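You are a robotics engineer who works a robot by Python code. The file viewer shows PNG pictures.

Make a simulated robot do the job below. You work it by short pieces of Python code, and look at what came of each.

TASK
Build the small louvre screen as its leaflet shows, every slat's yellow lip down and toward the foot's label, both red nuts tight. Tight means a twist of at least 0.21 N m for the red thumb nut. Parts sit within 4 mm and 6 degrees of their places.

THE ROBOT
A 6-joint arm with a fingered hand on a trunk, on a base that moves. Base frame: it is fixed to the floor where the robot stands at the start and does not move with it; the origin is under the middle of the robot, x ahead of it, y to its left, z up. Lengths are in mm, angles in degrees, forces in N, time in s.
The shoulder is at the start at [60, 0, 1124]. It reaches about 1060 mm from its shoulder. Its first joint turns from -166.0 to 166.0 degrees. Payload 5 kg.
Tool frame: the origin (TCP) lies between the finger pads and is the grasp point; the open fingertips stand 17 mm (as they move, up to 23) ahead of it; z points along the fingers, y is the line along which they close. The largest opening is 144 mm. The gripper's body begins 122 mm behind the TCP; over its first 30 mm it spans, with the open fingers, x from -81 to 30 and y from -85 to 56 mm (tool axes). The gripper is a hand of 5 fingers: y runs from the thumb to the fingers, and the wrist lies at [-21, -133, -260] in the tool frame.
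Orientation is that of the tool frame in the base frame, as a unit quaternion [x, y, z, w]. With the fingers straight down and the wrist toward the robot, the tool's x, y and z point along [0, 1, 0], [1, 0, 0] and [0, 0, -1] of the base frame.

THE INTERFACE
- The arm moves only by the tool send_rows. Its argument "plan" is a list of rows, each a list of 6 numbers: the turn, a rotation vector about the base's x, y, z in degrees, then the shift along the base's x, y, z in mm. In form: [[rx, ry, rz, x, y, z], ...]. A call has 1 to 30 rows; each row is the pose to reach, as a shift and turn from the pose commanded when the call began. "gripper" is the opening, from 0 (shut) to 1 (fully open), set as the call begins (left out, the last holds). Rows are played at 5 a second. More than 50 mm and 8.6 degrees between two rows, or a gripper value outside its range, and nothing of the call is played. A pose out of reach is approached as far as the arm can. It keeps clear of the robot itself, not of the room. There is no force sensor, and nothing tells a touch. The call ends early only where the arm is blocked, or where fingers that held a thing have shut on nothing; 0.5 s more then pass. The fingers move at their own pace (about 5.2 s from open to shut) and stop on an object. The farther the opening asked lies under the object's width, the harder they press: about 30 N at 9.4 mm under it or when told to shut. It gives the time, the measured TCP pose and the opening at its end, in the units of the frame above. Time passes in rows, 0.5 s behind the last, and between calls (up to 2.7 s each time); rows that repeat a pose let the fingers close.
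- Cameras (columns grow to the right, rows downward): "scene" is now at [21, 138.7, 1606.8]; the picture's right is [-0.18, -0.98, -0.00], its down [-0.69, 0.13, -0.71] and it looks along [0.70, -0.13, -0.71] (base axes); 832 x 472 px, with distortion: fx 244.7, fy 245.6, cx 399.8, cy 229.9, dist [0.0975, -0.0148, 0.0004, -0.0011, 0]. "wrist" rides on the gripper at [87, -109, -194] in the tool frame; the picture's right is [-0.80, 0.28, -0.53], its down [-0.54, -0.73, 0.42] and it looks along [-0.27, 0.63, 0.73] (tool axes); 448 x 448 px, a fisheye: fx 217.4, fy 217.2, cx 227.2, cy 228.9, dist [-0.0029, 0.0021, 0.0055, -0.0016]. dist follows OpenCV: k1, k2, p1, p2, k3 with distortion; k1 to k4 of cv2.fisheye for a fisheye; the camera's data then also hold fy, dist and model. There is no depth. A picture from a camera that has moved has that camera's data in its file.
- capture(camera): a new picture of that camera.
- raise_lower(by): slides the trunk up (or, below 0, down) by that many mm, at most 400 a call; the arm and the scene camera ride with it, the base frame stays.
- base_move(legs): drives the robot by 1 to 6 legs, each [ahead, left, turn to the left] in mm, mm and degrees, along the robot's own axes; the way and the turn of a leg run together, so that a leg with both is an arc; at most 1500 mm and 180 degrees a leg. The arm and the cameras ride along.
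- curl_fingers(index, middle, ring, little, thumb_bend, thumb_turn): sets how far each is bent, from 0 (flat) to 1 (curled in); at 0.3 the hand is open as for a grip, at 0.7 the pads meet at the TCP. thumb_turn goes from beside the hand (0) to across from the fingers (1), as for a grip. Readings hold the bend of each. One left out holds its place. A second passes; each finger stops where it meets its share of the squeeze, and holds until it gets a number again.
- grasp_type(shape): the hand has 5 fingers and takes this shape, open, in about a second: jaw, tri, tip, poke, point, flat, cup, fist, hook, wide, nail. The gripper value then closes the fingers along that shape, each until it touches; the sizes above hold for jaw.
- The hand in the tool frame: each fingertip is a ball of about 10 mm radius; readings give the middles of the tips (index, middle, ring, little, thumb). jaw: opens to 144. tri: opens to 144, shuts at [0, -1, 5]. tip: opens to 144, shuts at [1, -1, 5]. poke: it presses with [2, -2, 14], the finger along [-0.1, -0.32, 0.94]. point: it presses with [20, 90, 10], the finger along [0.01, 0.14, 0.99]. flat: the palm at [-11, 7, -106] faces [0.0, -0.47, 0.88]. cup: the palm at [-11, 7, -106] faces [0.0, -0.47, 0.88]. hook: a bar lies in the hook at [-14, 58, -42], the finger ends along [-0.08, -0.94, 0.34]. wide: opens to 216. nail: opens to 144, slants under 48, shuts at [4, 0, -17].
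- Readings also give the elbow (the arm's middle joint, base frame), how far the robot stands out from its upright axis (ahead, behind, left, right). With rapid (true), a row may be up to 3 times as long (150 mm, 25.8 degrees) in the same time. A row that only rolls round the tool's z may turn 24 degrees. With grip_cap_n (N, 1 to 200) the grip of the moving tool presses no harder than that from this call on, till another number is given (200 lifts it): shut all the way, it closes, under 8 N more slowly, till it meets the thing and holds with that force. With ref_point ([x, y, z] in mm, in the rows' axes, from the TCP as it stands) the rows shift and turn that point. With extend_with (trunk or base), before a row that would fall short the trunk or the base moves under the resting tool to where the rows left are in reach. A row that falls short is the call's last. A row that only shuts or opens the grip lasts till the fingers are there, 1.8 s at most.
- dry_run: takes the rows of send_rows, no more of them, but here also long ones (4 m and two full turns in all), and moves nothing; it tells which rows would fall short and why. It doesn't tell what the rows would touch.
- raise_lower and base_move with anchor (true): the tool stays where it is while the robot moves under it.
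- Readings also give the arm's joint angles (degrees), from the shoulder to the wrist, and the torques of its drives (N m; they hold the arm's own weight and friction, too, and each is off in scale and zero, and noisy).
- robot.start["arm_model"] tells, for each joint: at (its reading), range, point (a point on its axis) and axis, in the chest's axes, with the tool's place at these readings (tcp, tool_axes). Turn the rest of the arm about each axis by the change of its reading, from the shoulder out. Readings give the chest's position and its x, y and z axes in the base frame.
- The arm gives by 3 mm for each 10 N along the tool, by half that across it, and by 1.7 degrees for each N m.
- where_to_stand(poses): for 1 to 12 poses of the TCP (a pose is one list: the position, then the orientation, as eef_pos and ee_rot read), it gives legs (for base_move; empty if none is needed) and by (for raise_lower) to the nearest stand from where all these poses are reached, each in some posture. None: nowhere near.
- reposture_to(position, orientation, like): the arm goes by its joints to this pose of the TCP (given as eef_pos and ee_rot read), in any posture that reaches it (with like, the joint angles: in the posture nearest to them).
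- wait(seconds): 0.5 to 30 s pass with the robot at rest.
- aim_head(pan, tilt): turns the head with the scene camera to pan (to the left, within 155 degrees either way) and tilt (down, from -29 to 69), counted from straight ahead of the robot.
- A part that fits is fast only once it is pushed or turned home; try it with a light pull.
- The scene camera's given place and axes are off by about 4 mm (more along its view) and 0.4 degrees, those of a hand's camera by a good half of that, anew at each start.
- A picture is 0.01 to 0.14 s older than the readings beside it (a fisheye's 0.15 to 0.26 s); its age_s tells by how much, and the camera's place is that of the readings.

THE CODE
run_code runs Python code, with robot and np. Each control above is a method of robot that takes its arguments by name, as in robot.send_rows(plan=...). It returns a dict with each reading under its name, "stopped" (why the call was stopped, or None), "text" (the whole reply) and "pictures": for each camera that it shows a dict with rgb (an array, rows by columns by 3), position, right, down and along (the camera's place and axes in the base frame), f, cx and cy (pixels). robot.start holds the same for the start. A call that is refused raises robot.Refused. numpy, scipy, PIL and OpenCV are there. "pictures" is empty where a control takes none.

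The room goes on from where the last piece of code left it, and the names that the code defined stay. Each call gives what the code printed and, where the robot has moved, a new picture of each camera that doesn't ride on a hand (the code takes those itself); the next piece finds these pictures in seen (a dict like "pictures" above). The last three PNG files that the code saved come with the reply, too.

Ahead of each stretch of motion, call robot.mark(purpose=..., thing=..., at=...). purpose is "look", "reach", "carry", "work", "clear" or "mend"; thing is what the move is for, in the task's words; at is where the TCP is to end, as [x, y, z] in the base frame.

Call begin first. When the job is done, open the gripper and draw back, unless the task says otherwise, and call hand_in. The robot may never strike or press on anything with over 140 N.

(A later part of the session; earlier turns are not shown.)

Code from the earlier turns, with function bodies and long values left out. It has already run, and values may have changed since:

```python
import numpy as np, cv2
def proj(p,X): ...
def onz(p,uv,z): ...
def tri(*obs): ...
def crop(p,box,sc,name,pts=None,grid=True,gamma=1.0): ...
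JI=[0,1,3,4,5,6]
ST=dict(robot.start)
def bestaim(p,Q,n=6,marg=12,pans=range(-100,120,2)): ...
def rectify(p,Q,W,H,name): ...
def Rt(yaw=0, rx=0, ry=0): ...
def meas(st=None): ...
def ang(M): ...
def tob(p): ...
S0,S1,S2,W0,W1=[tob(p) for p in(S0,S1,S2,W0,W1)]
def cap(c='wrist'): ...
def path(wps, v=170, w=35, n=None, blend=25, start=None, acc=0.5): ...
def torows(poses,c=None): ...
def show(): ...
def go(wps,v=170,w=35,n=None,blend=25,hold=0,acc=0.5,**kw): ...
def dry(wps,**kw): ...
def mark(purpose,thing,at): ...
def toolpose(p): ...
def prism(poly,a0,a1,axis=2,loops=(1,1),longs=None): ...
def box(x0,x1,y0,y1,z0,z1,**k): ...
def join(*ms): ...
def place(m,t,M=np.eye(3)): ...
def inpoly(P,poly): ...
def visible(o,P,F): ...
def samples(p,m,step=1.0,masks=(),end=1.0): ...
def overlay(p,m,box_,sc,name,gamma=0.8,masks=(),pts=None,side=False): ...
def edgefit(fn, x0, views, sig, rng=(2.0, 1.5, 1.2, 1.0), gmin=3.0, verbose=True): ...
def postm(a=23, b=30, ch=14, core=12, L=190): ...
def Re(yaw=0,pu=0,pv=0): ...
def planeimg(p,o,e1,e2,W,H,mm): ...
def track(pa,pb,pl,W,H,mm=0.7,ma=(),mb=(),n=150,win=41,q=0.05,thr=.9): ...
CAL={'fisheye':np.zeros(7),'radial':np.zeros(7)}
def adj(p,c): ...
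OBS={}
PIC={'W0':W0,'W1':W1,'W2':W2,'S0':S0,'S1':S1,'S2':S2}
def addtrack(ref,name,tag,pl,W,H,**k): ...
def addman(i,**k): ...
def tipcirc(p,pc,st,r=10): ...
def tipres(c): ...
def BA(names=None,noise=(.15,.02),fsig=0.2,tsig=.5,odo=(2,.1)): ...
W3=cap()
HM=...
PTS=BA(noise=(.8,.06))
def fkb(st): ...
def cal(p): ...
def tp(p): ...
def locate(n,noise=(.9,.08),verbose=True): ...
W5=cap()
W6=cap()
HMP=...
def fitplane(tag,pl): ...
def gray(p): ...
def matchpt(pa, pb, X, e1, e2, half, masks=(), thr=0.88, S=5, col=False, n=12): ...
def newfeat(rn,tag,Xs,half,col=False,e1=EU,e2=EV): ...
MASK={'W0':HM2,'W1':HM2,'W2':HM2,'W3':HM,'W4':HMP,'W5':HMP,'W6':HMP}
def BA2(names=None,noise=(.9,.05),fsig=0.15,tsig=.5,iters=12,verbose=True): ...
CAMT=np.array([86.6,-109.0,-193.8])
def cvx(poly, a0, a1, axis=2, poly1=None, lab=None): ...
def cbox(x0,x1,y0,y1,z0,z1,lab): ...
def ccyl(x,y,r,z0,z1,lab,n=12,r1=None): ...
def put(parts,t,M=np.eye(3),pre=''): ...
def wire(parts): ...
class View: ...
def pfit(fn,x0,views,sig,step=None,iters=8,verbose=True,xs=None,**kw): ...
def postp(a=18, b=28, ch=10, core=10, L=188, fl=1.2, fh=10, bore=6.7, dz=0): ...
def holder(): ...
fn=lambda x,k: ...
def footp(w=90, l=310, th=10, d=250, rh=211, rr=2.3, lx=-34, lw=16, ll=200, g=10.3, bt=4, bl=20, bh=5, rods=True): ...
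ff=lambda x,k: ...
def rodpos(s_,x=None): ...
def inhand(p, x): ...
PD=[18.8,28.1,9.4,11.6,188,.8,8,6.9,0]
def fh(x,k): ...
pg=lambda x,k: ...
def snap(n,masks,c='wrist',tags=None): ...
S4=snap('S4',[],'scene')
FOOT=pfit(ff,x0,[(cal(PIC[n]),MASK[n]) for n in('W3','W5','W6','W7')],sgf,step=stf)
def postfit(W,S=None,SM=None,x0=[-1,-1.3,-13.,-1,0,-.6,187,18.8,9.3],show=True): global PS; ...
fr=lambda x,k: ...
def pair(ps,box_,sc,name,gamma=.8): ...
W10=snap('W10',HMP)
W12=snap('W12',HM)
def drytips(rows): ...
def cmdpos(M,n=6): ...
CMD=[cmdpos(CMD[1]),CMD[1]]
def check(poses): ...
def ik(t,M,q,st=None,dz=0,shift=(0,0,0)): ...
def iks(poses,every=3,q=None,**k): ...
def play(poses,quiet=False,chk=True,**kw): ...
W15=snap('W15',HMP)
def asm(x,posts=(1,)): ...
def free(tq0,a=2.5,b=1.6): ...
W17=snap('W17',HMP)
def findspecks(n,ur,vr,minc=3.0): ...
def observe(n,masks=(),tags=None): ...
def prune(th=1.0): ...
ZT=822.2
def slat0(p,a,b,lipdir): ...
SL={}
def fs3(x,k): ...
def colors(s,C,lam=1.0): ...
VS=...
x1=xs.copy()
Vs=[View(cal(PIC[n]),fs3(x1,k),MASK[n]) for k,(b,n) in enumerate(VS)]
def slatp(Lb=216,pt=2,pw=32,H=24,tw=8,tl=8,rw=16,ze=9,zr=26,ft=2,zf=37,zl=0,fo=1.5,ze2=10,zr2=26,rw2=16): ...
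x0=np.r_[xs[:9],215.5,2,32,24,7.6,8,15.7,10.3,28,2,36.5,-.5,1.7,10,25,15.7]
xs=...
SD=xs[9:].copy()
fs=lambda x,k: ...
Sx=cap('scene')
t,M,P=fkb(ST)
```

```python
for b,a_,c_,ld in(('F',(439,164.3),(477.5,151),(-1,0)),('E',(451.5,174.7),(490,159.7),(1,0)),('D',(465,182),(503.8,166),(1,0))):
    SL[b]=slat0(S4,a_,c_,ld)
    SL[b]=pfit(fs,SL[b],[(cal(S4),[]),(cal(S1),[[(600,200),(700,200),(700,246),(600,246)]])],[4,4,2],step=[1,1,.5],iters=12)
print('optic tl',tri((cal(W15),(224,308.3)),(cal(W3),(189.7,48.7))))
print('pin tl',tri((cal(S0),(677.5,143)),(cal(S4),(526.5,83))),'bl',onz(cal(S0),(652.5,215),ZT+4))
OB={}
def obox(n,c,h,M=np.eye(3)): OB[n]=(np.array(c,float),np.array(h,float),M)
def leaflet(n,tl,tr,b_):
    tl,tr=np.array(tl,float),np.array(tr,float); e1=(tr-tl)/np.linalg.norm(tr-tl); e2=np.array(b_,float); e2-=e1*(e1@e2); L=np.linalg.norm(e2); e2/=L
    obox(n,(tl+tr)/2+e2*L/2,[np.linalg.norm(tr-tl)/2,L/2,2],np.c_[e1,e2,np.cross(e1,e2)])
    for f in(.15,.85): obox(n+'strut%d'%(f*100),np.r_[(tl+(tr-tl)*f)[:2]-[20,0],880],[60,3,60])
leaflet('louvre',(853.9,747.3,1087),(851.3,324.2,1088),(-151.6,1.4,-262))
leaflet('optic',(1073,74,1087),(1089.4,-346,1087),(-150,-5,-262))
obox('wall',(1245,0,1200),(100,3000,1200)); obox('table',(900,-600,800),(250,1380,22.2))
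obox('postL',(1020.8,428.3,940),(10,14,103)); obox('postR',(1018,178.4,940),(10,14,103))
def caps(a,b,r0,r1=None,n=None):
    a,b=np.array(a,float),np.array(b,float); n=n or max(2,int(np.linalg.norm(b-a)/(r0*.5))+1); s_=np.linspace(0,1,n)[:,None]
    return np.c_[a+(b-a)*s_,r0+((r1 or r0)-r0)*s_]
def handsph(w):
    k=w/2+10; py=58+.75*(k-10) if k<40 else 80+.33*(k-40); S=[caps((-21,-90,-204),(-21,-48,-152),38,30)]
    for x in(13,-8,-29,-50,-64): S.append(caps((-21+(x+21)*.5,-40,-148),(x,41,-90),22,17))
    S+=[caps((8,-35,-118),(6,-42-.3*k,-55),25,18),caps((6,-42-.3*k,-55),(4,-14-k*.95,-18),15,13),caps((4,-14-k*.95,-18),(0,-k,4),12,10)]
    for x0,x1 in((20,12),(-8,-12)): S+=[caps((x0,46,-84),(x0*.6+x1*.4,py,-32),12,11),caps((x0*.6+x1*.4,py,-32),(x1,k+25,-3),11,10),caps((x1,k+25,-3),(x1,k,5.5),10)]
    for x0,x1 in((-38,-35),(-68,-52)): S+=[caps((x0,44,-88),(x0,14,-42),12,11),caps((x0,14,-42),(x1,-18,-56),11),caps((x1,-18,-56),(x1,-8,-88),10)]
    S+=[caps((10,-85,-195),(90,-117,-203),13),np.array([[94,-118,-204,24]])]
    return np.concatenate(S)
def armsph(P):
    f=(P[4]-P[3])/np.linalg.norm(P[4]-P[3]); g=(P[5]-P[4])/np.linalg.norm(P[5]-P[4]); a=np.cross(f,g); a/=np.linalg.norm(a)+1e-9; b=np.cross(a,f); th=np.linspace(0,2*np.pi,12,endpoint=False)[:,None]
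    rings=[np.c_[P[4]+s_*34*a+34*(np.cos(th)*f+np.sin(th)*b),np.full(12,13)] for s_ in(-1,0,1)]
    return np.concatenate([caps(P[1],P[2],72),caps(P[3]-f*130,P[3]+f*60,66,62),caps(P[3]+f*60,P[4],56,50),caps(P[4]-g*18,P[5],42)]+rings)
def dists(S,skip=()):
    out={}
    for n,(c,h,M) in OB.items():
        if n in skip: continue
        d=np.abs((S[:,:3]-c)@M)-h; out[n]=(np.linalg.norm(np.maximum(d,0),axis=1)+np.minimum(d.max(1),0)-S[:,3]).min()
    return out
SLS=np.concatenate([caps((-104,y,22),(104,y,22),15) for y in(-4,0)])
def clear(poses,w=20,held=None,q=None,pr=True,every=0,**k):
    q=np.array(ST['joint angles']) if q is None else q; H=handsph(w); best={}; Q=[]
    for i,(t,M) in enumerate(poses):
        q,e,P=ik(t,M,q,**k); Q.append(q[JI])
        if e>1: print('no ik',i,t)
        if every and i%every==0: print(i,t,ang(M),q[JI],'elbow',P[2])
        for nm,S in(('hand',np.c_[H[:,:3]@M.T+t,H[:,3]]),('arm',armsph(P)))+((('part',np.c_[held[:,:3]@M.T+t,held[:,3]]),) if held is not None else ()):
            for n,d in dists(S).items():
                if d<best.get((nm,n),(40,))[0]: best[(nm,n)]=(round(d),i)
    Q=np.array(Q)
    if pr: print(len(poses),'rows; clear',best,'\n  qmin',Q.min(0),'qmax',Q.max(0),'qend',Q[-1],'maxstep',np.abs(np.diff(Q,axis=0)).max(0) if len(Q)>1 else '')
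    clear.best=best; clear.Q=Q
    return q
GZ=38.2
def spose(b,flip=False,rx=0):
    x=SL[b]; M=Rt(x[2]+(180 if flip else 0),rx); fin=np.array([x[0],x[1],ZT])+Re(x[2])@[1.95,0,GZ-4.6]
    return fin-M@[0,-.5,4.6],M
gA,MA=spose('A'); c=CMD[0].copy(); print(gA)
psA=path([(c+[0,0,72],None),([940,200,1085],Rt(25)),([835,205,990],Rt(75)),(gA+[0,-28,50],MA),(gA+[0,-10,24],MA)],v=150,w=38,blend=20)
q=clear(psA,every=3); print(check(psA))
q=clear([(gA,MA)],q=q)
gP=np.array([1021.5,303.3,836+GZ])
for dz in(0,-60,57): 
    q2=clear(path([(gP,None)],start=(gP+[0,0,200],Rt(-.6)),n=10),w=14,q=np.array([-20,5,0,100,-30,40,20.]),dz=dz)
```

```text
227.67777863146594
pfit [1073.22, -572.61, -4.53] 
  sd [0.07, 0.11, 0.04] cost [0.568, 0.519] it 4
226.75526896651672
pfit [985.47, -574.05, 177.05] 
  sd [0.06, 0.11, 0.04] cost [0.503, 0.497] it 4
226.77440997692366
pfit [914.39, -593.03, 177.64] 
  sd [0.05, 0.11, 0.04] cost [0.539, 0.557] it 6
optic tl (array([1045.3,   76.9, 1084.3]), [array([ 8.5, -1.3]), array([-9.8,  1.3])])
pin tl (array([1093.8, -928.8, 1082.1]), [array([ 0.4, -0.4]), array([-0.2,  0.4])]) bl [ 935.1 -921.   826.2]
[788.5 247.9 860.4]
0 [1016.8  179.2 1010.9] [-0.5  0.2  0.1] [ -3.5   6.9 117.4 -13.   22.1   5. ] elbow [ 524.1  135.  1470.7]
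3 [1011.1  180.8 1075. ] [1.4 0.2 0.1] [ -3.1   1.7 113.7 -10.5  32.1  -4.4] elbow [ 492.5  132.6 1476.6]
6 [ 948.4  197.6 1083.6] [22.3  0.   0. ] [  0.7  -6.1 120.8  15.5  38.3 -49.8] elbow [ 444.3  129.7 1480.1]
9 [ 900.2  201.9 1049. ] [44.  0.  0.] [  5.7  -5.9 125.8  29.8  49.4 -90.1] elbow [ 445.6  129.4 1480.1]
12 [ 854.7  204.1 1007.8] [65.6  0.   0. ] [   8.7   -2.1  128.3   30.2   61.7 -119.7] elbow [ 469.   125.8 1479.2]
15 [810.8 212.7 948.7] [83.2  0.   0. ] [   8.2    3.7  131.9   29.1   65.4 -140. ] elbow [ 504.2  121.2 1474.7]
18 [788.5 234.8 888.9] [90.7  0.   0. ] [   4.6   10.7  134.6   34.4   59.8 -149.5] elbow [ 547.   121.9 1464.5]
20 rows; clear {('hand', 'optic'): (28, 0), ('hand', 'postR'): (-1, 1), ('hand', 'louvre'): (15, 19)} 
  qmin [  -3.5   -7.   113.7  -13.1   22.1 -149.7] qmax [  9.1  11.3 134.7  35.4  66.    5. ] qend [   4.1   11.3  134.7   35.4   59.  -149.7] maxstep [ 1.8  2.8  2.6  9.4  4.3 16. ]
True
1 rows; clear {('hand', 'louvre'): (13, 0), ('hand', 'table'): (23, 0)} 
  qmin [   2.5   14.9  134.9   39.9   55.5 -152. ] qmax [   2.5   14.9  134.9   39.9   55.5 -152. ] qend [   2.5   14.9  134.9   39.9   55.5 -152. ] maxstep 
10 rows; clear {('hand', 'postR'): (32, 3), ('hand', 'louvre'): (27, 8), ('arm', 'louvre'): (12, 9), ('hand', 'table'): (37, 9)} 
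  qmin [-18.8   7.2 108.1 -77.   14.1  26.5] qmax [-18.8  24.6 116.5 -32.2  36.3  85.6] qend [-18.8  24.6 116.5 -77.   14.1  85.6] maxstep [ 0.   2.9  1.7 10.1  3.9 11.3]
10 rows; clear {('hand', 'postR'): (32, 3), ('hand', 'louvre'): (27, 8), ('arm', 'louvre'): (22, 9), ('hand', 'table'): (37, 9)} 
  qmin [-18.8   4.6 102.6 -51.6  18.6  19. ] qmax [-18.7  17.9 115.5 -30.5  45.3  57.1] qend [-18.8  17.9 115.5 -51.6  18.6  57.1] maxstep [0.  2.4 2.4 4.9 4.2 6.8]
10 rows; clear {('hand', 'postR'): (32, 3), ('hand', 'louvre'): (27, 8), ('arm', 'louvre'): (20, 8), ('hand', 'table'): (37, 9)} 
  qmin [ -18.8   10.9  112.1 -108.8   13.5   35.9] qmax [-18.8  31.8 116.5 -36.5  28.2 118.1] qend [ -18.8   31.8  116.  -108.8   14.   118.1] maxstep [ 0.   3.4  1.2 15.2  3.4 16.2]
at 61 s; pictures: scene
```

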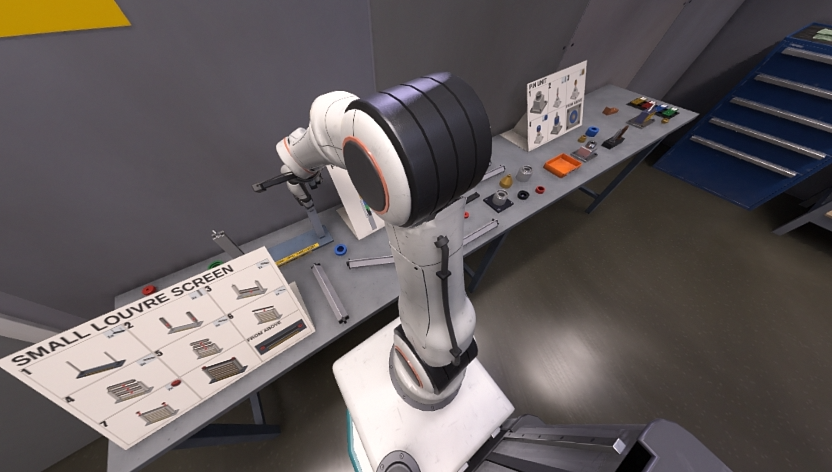

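```python
c=CMD[0].copy(); tq0=np.array(ST['joint torques'])
mark('work','second post',c-[0,0,2.5])
go([(c-[0,0,2.5],None)],n=2,quiet=True)
assert not free(tq0,1.5,1.0)
mark('clear','second post',c+[0,0,72])
play([(c+[0,0,1.5],CMD[1])]*2,gripper=30/144)
mark('reach','first slat',gA)
psA=path([(c+[0,0,74],None),([940,195,1085],Rt(25)),([835,200,990],Rt(75)),(gA+[0,-28,50],MA),(gA+[0,-9,22],MA)],v=150,w=38,blend=18,acc=.6)
clear(psA,w=30); assert clear.best.get(('hand','louvre'),(40,))[0]>8
play(psA+psA[-1:])
W19=snap('W19',HM); crop(W19,(0,0,448,448),3,'a.png')
xa=pfit(fs,SL['A'],[(cal(W19),HM)],[2,2,1],step=[.4,.4,.3]); print(SL['A'],tp(W19)[0]-CMD[0],ang(tp(W19)[1])); pfit.V[0].img().save('b.png')
Sx=cap('scene'); crop(Sx,(260,190,420,350),9,'c.png')
```

```text
dtq [-0.92, 3.74, 0.1, 1.37, 0.09, 0.1, 0.15]
t 62.5 pos [1016.5  180.  1006.9] ang [-0.28, 0.05, -0.25] cmd [1016.8  179.2 1007. ] [-0.5, 0.2, 0.1] w 25.3 stop None
  q [-3.8, 7.1, 0.0, 117.9, -14.0, 21.3, 6.4] tq [2.12, -23.17, 0.14, -17.47, -0.37, -2.2, -0.21] chest z 1124.1
  tips [[12.3, 22.6, 4.9], [-11.4, 23.0, 5.3], [-36.2, -5.6, -92.8], [-52.4, -6.5, -99.7], [0.3, -20.9, 4.0]] [0.63, 0.63, 1.0, 1.0, 0.64, 1.0]
20 rows; clear {('hand', 'optic'): (28, 0), ('hand', 'postR'): (4, 2), ('hand', 'louvre'): (11, 19)} 
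  qmin [  -3.5   -6.9  113.3  -13.    22.2 -149.9] qmax [  9.8  11.7 134.7  35.8  66.2   4.9] qend [   3.9   11.7  134.7   35.8   58.7 -149.9] maxstep [ 1.9  2.9  2.7 10.   4.4 16.9]
t 67.1 pos [789.8 237.6 881.3] ang [90.75, 0.1, -0.13] cmd [788.5 238.9 882.4] [90.72, 0.0, 0.0] w 32.4 stop None
  q [3.7, 11.5, 0.0, 135.0, 36.0, 58.2, -149.9] tq [1.89, -17.91, 0.08, -11.7, 1.26, 1.66, -0.33] chest z 1124.1
  tips [[12.0, 25.4, 4.8], [-12.1, 24.7, 4.9], [-35.3, -10.1, -79.1], [-52.1, -12.0, -87.7], [-0.5, -25.7, 3.1]] [0.62, 0.62, 0.95, 0.96, 0.61, 1.0]
{'l': 5, 'f': 1, 's': 1}
W19 7 dx [-0.77, -2.59, 2.54, 0.2, -0.04, 0.07] med 0.081
pfit [788.95, 245.3, 90.61] 
  sd [0.03, 0.02, 0.02] cost [0.443] it 3
[788.5 245.5  90.7] [-2.   2.4 -0.9] [90.8 -0.  -0.1]
at 67 s; pictures: scene, a.png, b.png, c.png
```

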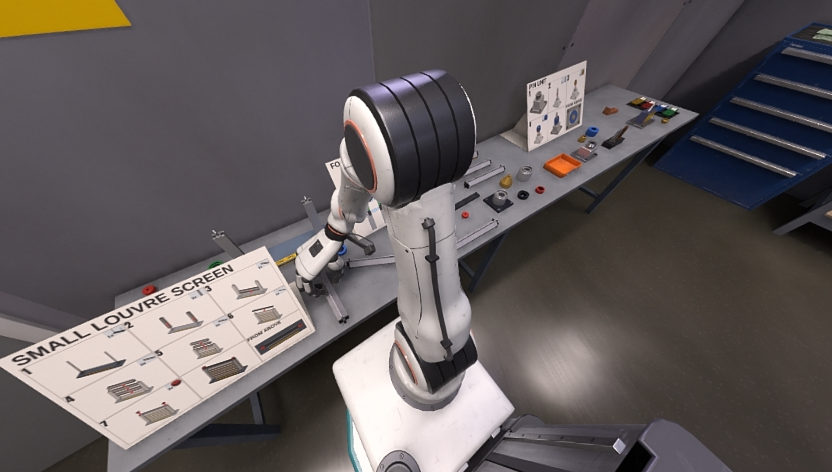

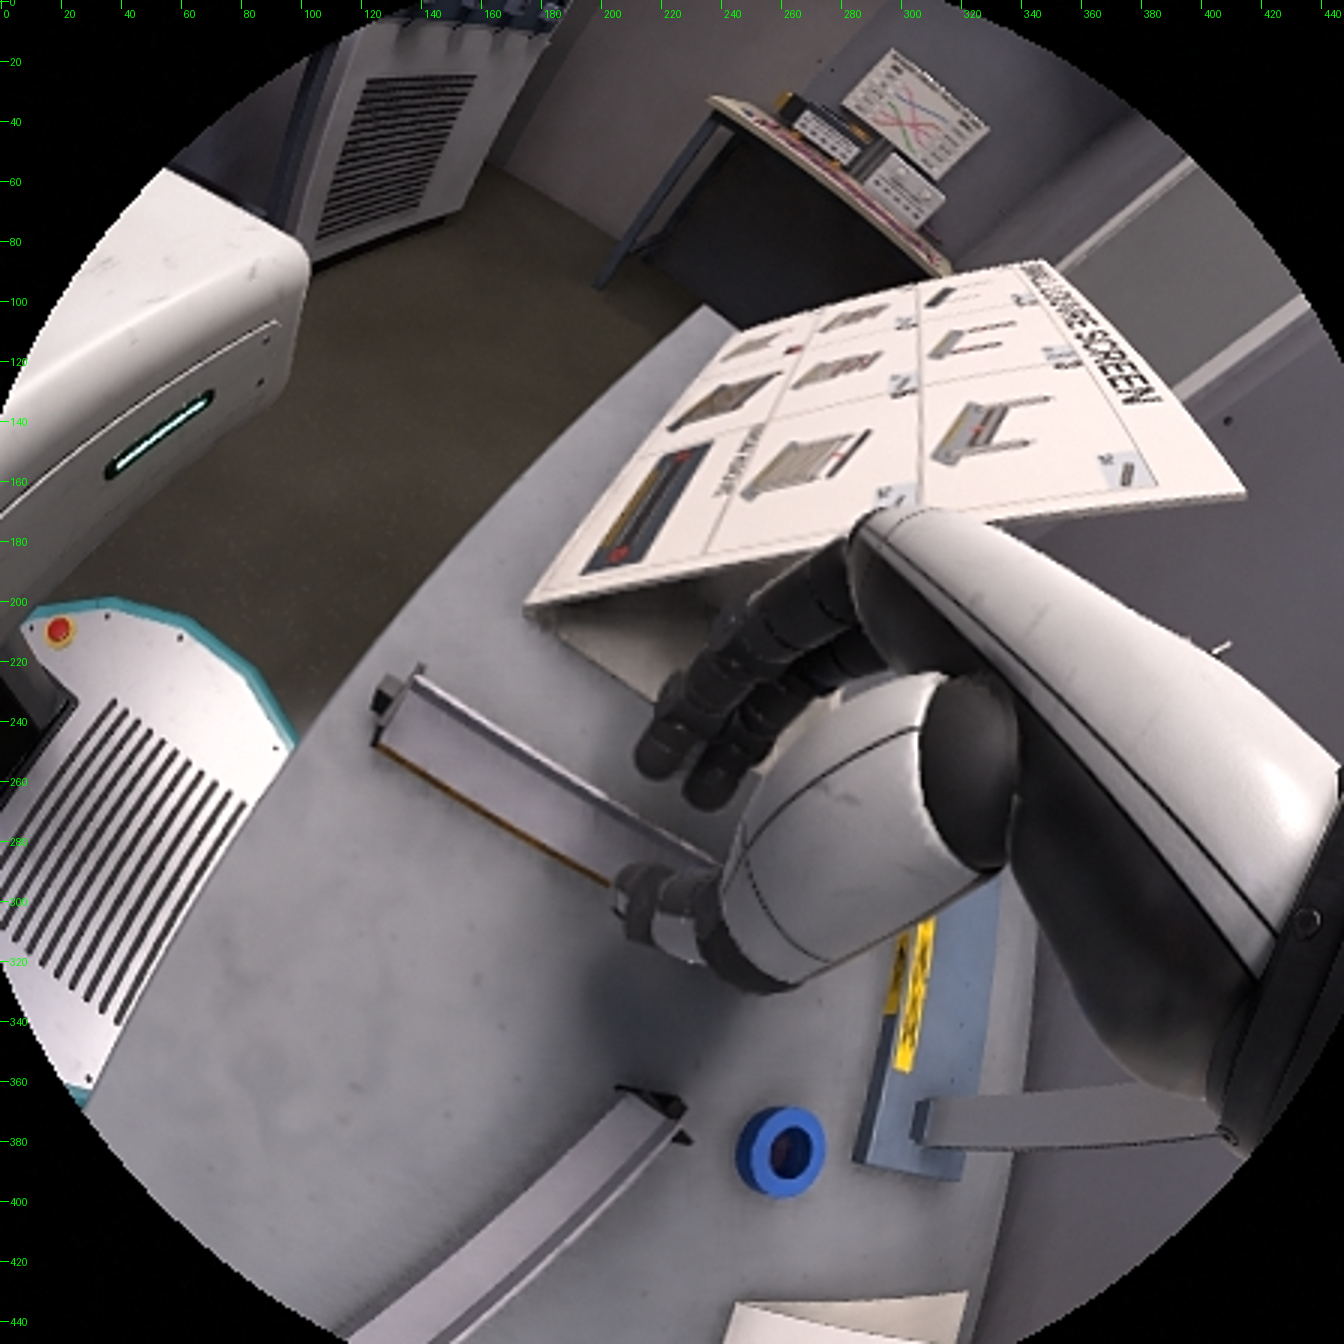

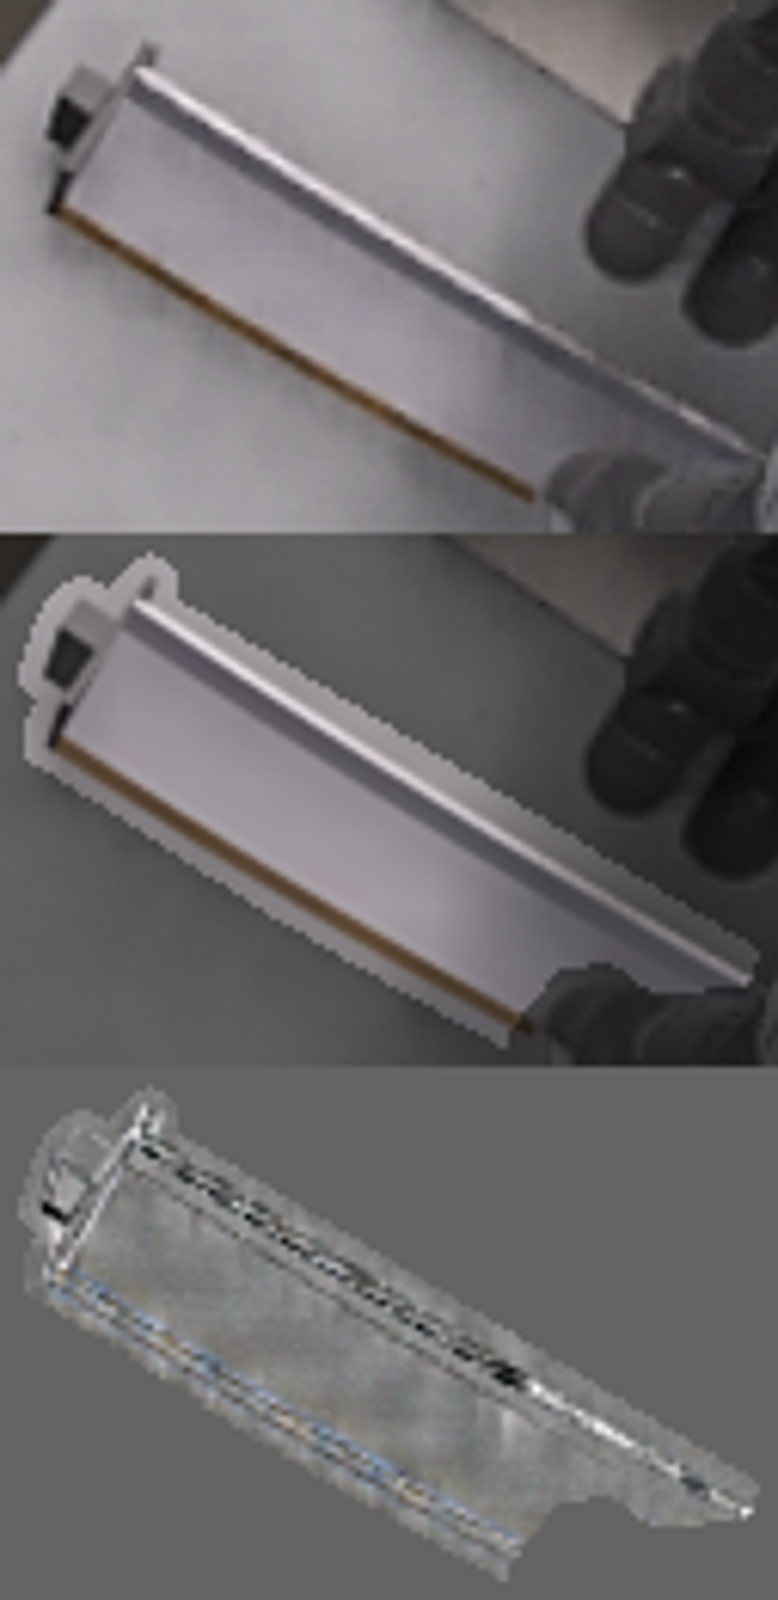

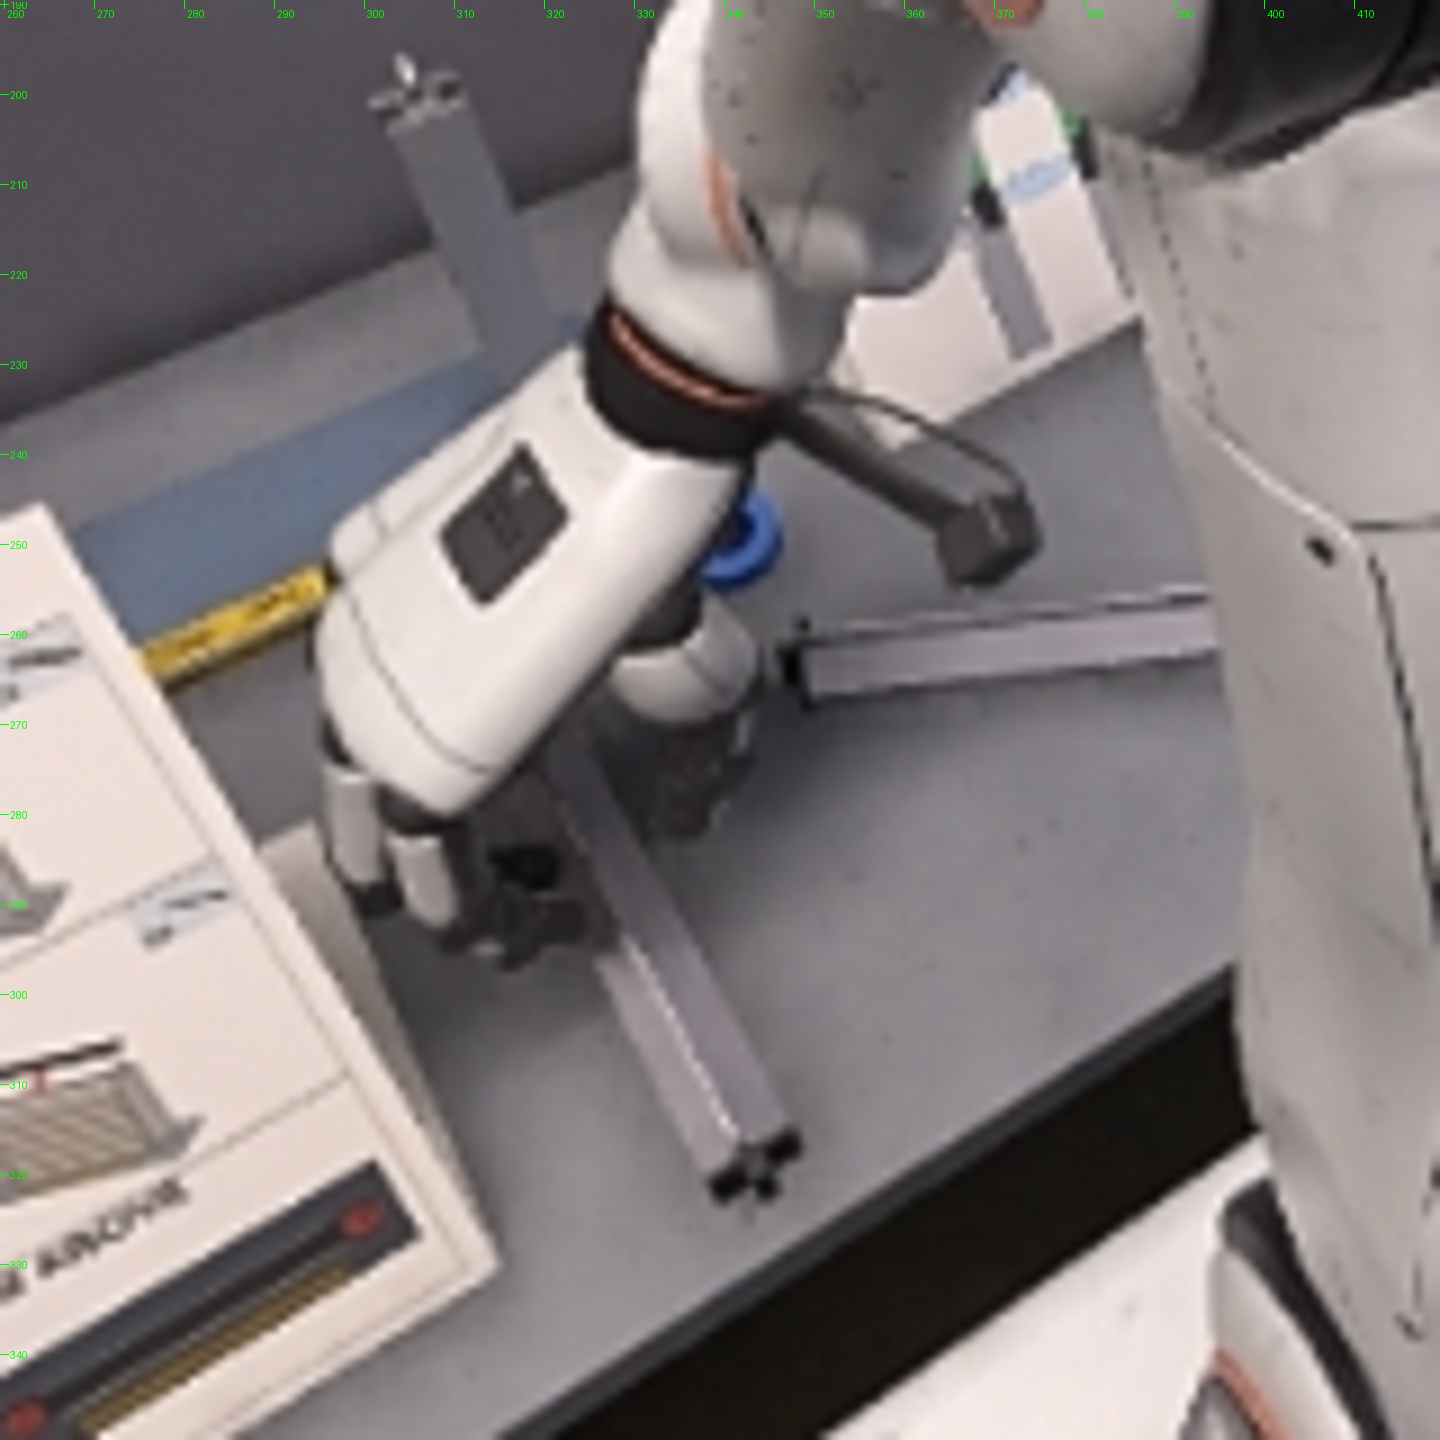

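```python
print(observe('W19',HM)); locate('W19',noise=(3,.08)); print(observe('W19',HM))
addman('ltr',W12=(183,358.7),W6=(143,356.3),S1=(348.5,250.6),W19=(414.5,163.7))
addman('lbr',W12=(113.5,405.3),S1=(361.3,345),W19=(174.3,201.3))
addman('blue',W19=(263.3,383.7),W17=(165.2,358))
locate('W19',noise=(3,.08)); print(tp(W19)[0],meas()[0],fkb(ST)[0],CMD[0],cmdpos(CMD[1]))
CAL0={k:v.copy() for k,v in CAL.items()}
BA2(noise=(1.1,.05),iters=8); print(tipres(CAL['fisheye']))
print({i:(proj(cal(W19),PTS[i])-uv).round(1).tolist() for i,uv in OBS['W19'].items() if i[0]=='m'})
crop(W19,(220,290,420,448),8,'a.png',gamma=.8)
_=rectify(cal(W19),np.array([(853.9,747.3,1087),(851.3,324.2,1088),(699.7,325.6,826.3),(702,748,826.3)]),1680,1200,'b.png')
```

```text
{'l': 37, 'f': 1, 's': 1}
W19 39 dx [-1.27, -2.84, 2.81, 0.19, 0.08, 0.14] med 0.063
{'l': 37, 'f': 1, 's': 1}
W19 40 dx [-1.21, -2.85, 2.85, 0.19, 0.07, 0.13] med 0.065
[786.5 241.7 881.4] [789.8 237.6 881.3] [787.5 239.3 881.6] [788.5 238.9 882.4] [787.9 238.9 882.1]
wrist [-0.15, 1.4, 6.33, -0.16, 0.07, -0.04, 0.04] [0.26, 0.28, 0.56, 0.03, 0.03, 0.03, 0.04]
scene [1.89, 3.23, -2.36, -0.31, 0.18, -0.1, -0.11] [0.8, 0.77, 0.89, 0.04, 0.05, 0.04, 0.08]
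W1 163 0.033 [-0.02, -1.2, 0.78, -0.01, 0.02, 0.02] 
W2 97 0.027 [-0.18, -0.12, 0.28, -0.03, 0.07, -0.02] (array([-0.2, -1. , -0.4]), array([-0.8, -0.3,  0.4]))
W0 141 0.034 [0.44, 0.03, 0.25, 0.11, -0.03, 0.02] 
S0 96 0.038 [1.2, -0.18, 0.52, -0.0, -0.02, -0.03] 
S1 105 0.043 [0.21, 0.1, 0.0, -0.0, -0.01, -0.01] 
S2 97 0.034 [0.04, 0.0, 0.02, -0.0, -0.0, -0.0] 
W3 88 0.024 [-2.06, -0.9, -0.97, -0.03, -0.1, 0.03] (array([ 0.7, -0.2, -0.3]), array([ 0.6,  0.7, -0.5]))
W4 78 0.022 [-0.03, -0.57, 1.53, 0.07, 0.0, -0.02] (array([-0.5,  0.8,  0.5]), array([-0. ,  0.9, -0.5]))
W5 96 0.03 [-2.18, 0.5, 0.19, -0.02, 0.02, -0.03] (array([-0.9, -0.2, -1.3]), array([-0.9,  0.3, -2.4]))
W6 146 0.035 [-1.8, 0.2, 2.87, -0.01, -0.04, 0.04] (array([-0.1,  0.3, -1.7]), array([ 0.7,  1.1, -1.9]))
S3 63 0.016 [-0.15, -0.09, 0.0, -0.0, 0.0, -0.01] 
W7 140 0.037 [-1.45, 0.83, 0.82, -0.06, 0.01, -0.04] (array([-0.6, -0.7,  0.2]), array([-0.7,  0.4,  0.2]))
S4 66 0.023 [-0.04, 0.08, -0.16, 0.0, 0.01, 0.01] 
W8 138 0.042 [-1.3, 0.5, 0.19, 0.01, -0.05, 0.01] (array([-0.4, -0.4, -0.7]), array([-0.8,  0.8,  0.2]))
S5 60 0.018 [-0.12, 0.15, -0.07, 0.0, 0.0, 0.01] 
W9 132 0.037 [-1.21, -0.41, 0.15, 0.06, 0.0, -0.02] (array([0.4, 0.3, 0.7]), array([-0.6,  0.6, -0.1]))
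S6 54 0.018 [-0.04, 0.05, -0.01, 0.0, 0.0, 0.0] 
W10 63 0.046 [-0.72, -1.16, -0.41, -0.04, 0.03, 0.04] (array([-0.3,  0.2,  1.8]), array([1.1, 1. , 1.9]))
W11 61 0.041 [-0.33, 0.15, 0.9, -0.01, -0.01, 0.03] (array([ 0.1, -0.1, -1.4]), array([ 1.1,  0.7, -0.8]))
W12 96 0.033 [-2.11, -0.65, 1.32, -0.08, -0.0, -0.02] (array([-0.4, -1.7, -1.5]), array([-1.5, -0.4, -0.2]))
W13 103 0.022 [-1.01, 1.02, 0.33, 0.01, -0.03, -0.07] (array([-1. , -0.4,  0.2]), array([-0.9, -2.2,  0.7]))
W14 100 0.027 [0.02, 0.41, 0.08, 0.04, -0.06, 0.11] (array([-0.2, -1.3,  1. ]), array([-1.5, -1.9,  0.2]))
W15 149 0.031 [0.06, -0.12, 0.52, 0.03, 0.01, -0.01] (array([0.5, 0.5, 0.3]), array([-0. , -0.5, -0.4]))
S7 66 0.021 [-0.05, -0.01, 0.05, -0.01, 0.0, 0.0] 
W16 148 0.031 [1.05, -0.68, 0.17, 0.06, -0.0, 0.02] (array([ 0.5, -0.2,  2.2]), array([ 0.1, -0.1,  1.7]))
W17 107 0.035 [0.65, -1.94, -0.0, 0.05, 0.0, -0.02] (array([ 0.8, -0.4,  1.6]), array([ 1.4, -0.1,  2.2]))
W18 94 0.027 [0.25, -1.7, 0.06, -0.03, 0.04, -0.04] (array([1.1, 0.1, 2.5]), array([ 0.8, -0.1,  2.4]))
W19 42 0.049 [-0.75, -0.14, 1.59, 0.03, 0.01, 0.03] (array([-1.6,  0.9, -0.2]), array([-0.3, -0.4, -1.3]))
[[-0.6  0. ]
 [-0.1  0.4]
 [ 0.6 -0.5]
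 [-0.2  1.6]
 [ 0.1  0.2]
 [ 0.1  0.2]]
{('m', 'ltr'): [1.5, 0.9], ('m', 'lbr'): [-0.1, 0.1], ('m', 'blue'): [0.1, -0.0]}
at 67 s; pictures: scene, a.png, b.png
```

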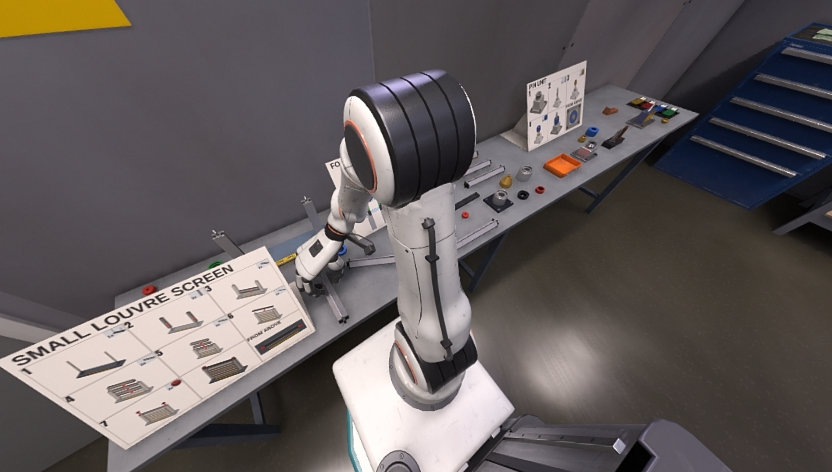

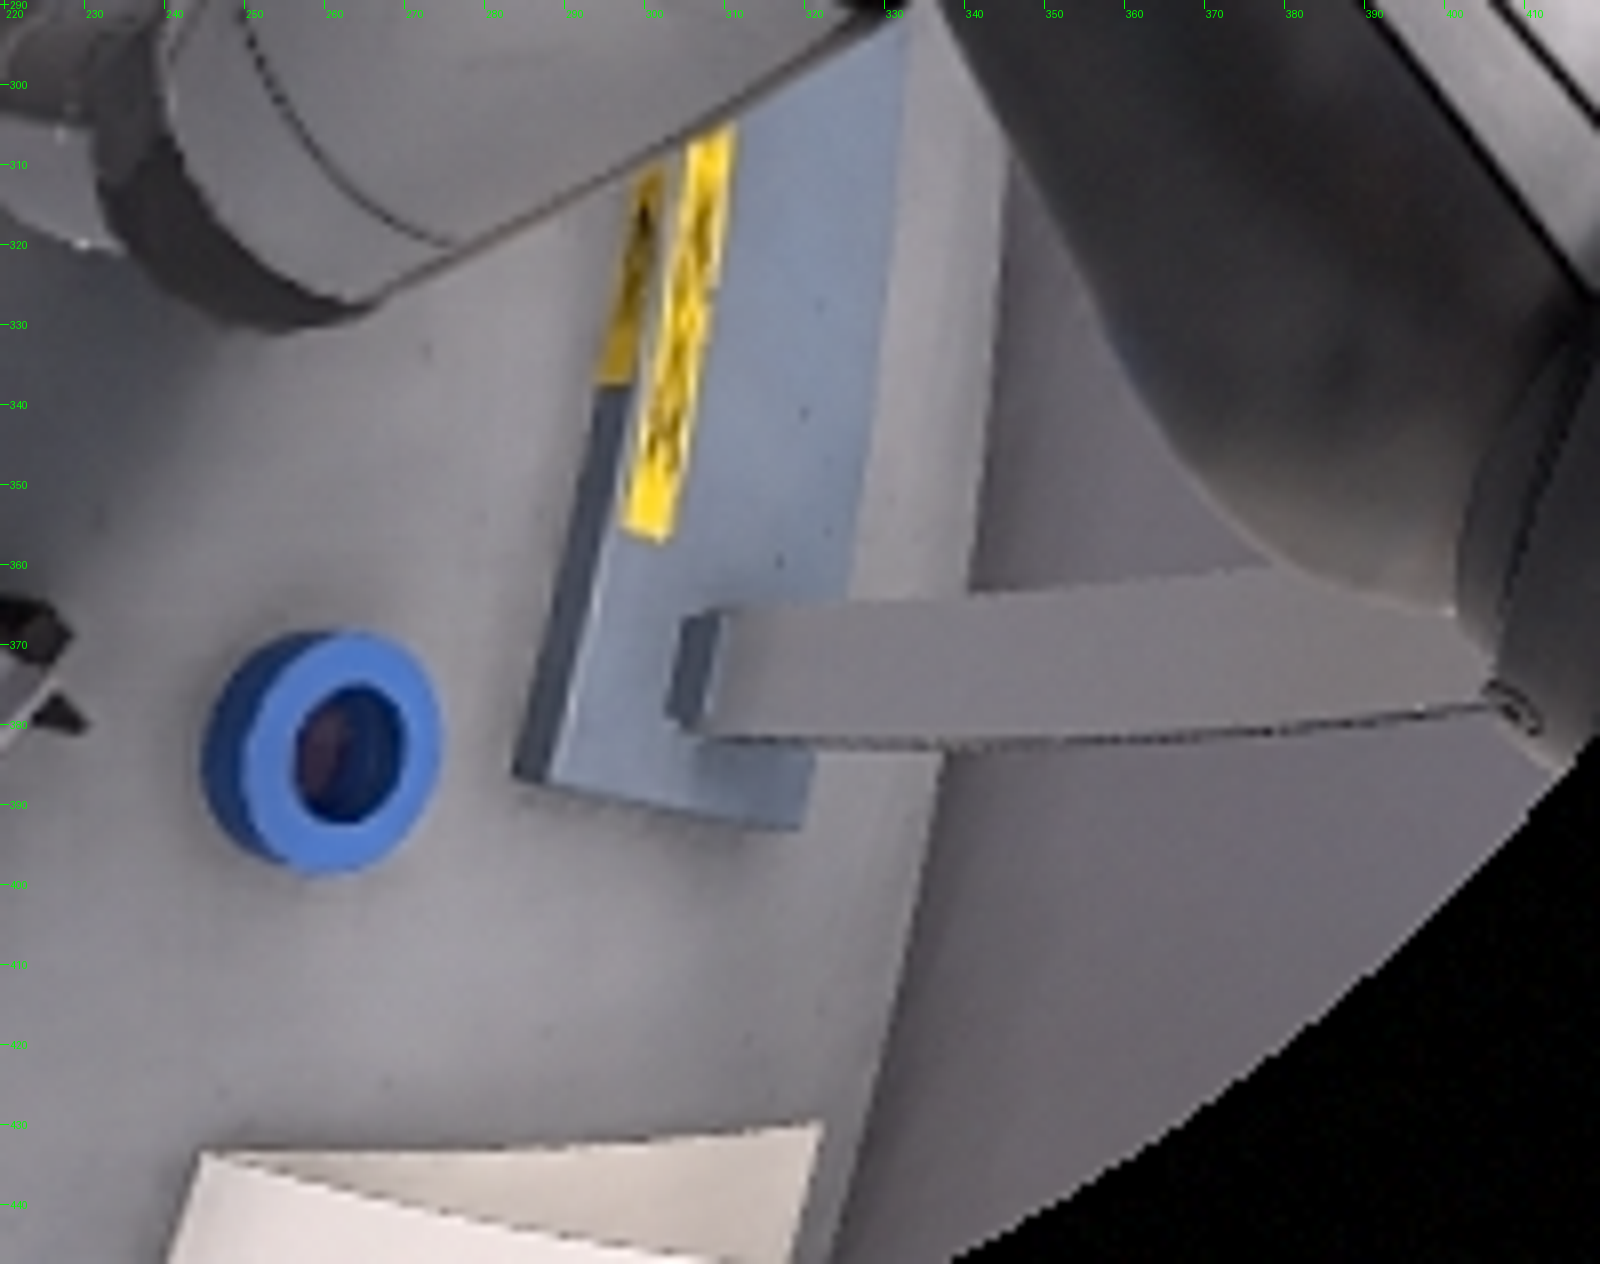

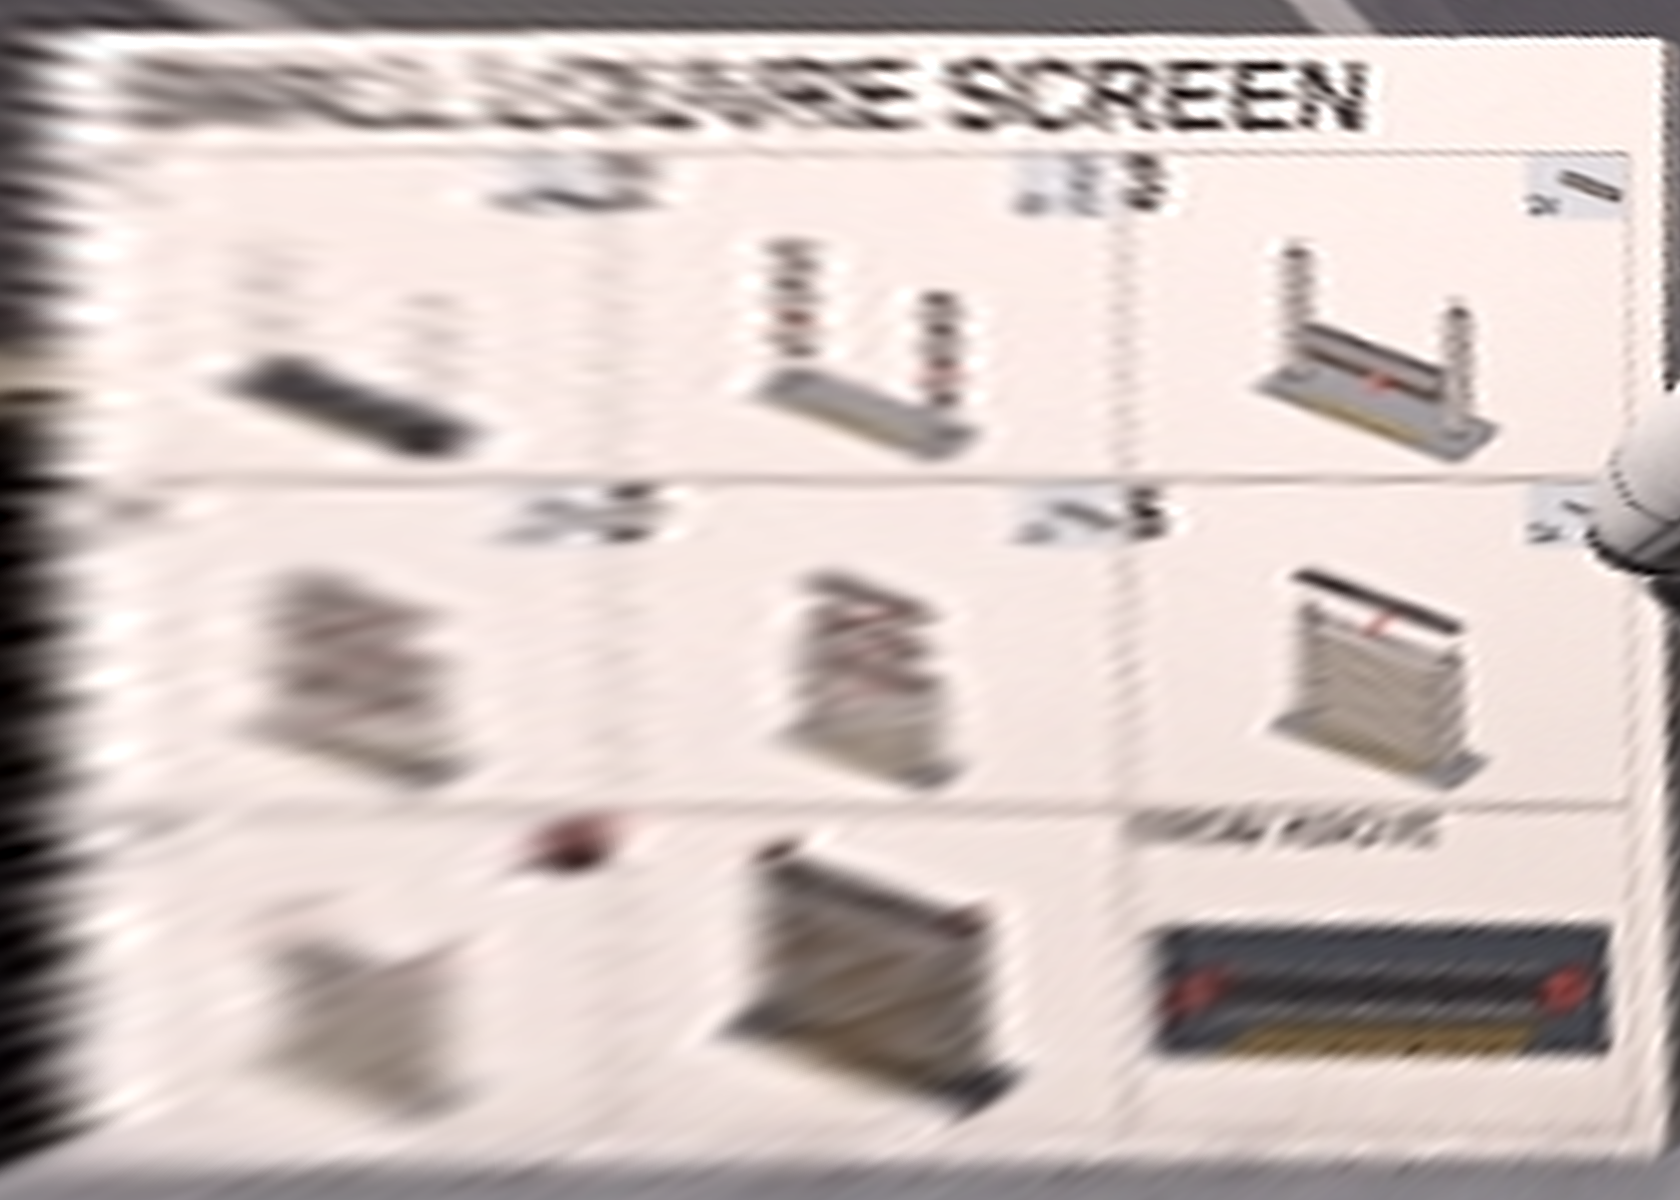

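```python
ZT=float(np.median([X[2] for i,X in PTS.items() if i[0] in 'st' and sum(i in o for o in OBS.values())>=5])); print(ZT)
def asm(x,posts=(1,-1),L=186):
    F=FOOT.copy(); F[6]=x[2]-ZT
    if len(x)>4: L=x[4]; F[8]=x[5]
    P=put(footp(*F[4:]),x[:3],Re(x[3]),'A'); d=list(PD); d[4]=L
    for s_ in posts: P+=put(postp(*d),x[:3]+Re(x[3])@[0,s_*125,0],Re(x[3]),'P%d'%s_)
    return P
FOOT[13:17]=[10.2,4,20,8]
vw=[('W12',HM,(1,)),('W15',HMP,(1,)),('W17',HMP,(1,)),('W19',HM,(1,-1))]
x=pfit(lambda x,k:asm(x,vw[k][2]),[1020.5,302.7,832.5,-.62,186,206.5],[(cal(PIC[n]),m) for n,m,_ in vw],[3,3,3,1,3,3],step=[.5,.5,.5,.2,.5,.5],iters=10)
pfit.V[2].img().save('a.png'); pfit.V[3].img().save('b.png')
FOOT[:4]=x[:4]; FOOT[8]=x[5]; PD[4]=x[4]; print(rodpos(1),rodpos(-1))
old=SL['A'].copy()
SL['A']=pfit(fs,SL['A']+[1.3,-.8,0],[(cal(PIC[n]),MASK[n]) for n in('W19','W17','W15')],[2,2,1],step=[.4,.4,.3])
for b in 'BCDEFG': SL[b]=SL[b]+np.r_[(SL['A']-old)[:2],0]
print(SL)
```

```text
819.6676299755636
pfit [1020.98, 302.57, 832.19, -0.59, 185.18, 207.06] 
  sd [0.02, 0.02, 0.04, 0.01, 0.06, 0.18] cost [0.398, 0.469, 0.453, 0.5] it 3
[1022.3  427.5 1039.3] [1019.7  177.7 1039.3]
pfit [791.62, 244.33, 90.66] 
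  sd [0.02, 0.01, 0.01] cost [0.441, 0.288, 0.401] it 6
{'B': array([799.2,  47. , 153.7]), 'C': array([ 696.4, -318. ,  179.3]), 'A': array([791.6, 244.3,  90.7]), 'G': array([1018.4,  621.6, -180.5]), 'F': array([1076.3, -573.7,   -4.5]), 'E': array([ 988.6, -575.2,  177. ]), 'D': array([ 917.5, -594.2,  177.6])}
at 67 s; pictures: a.png, b.png
```

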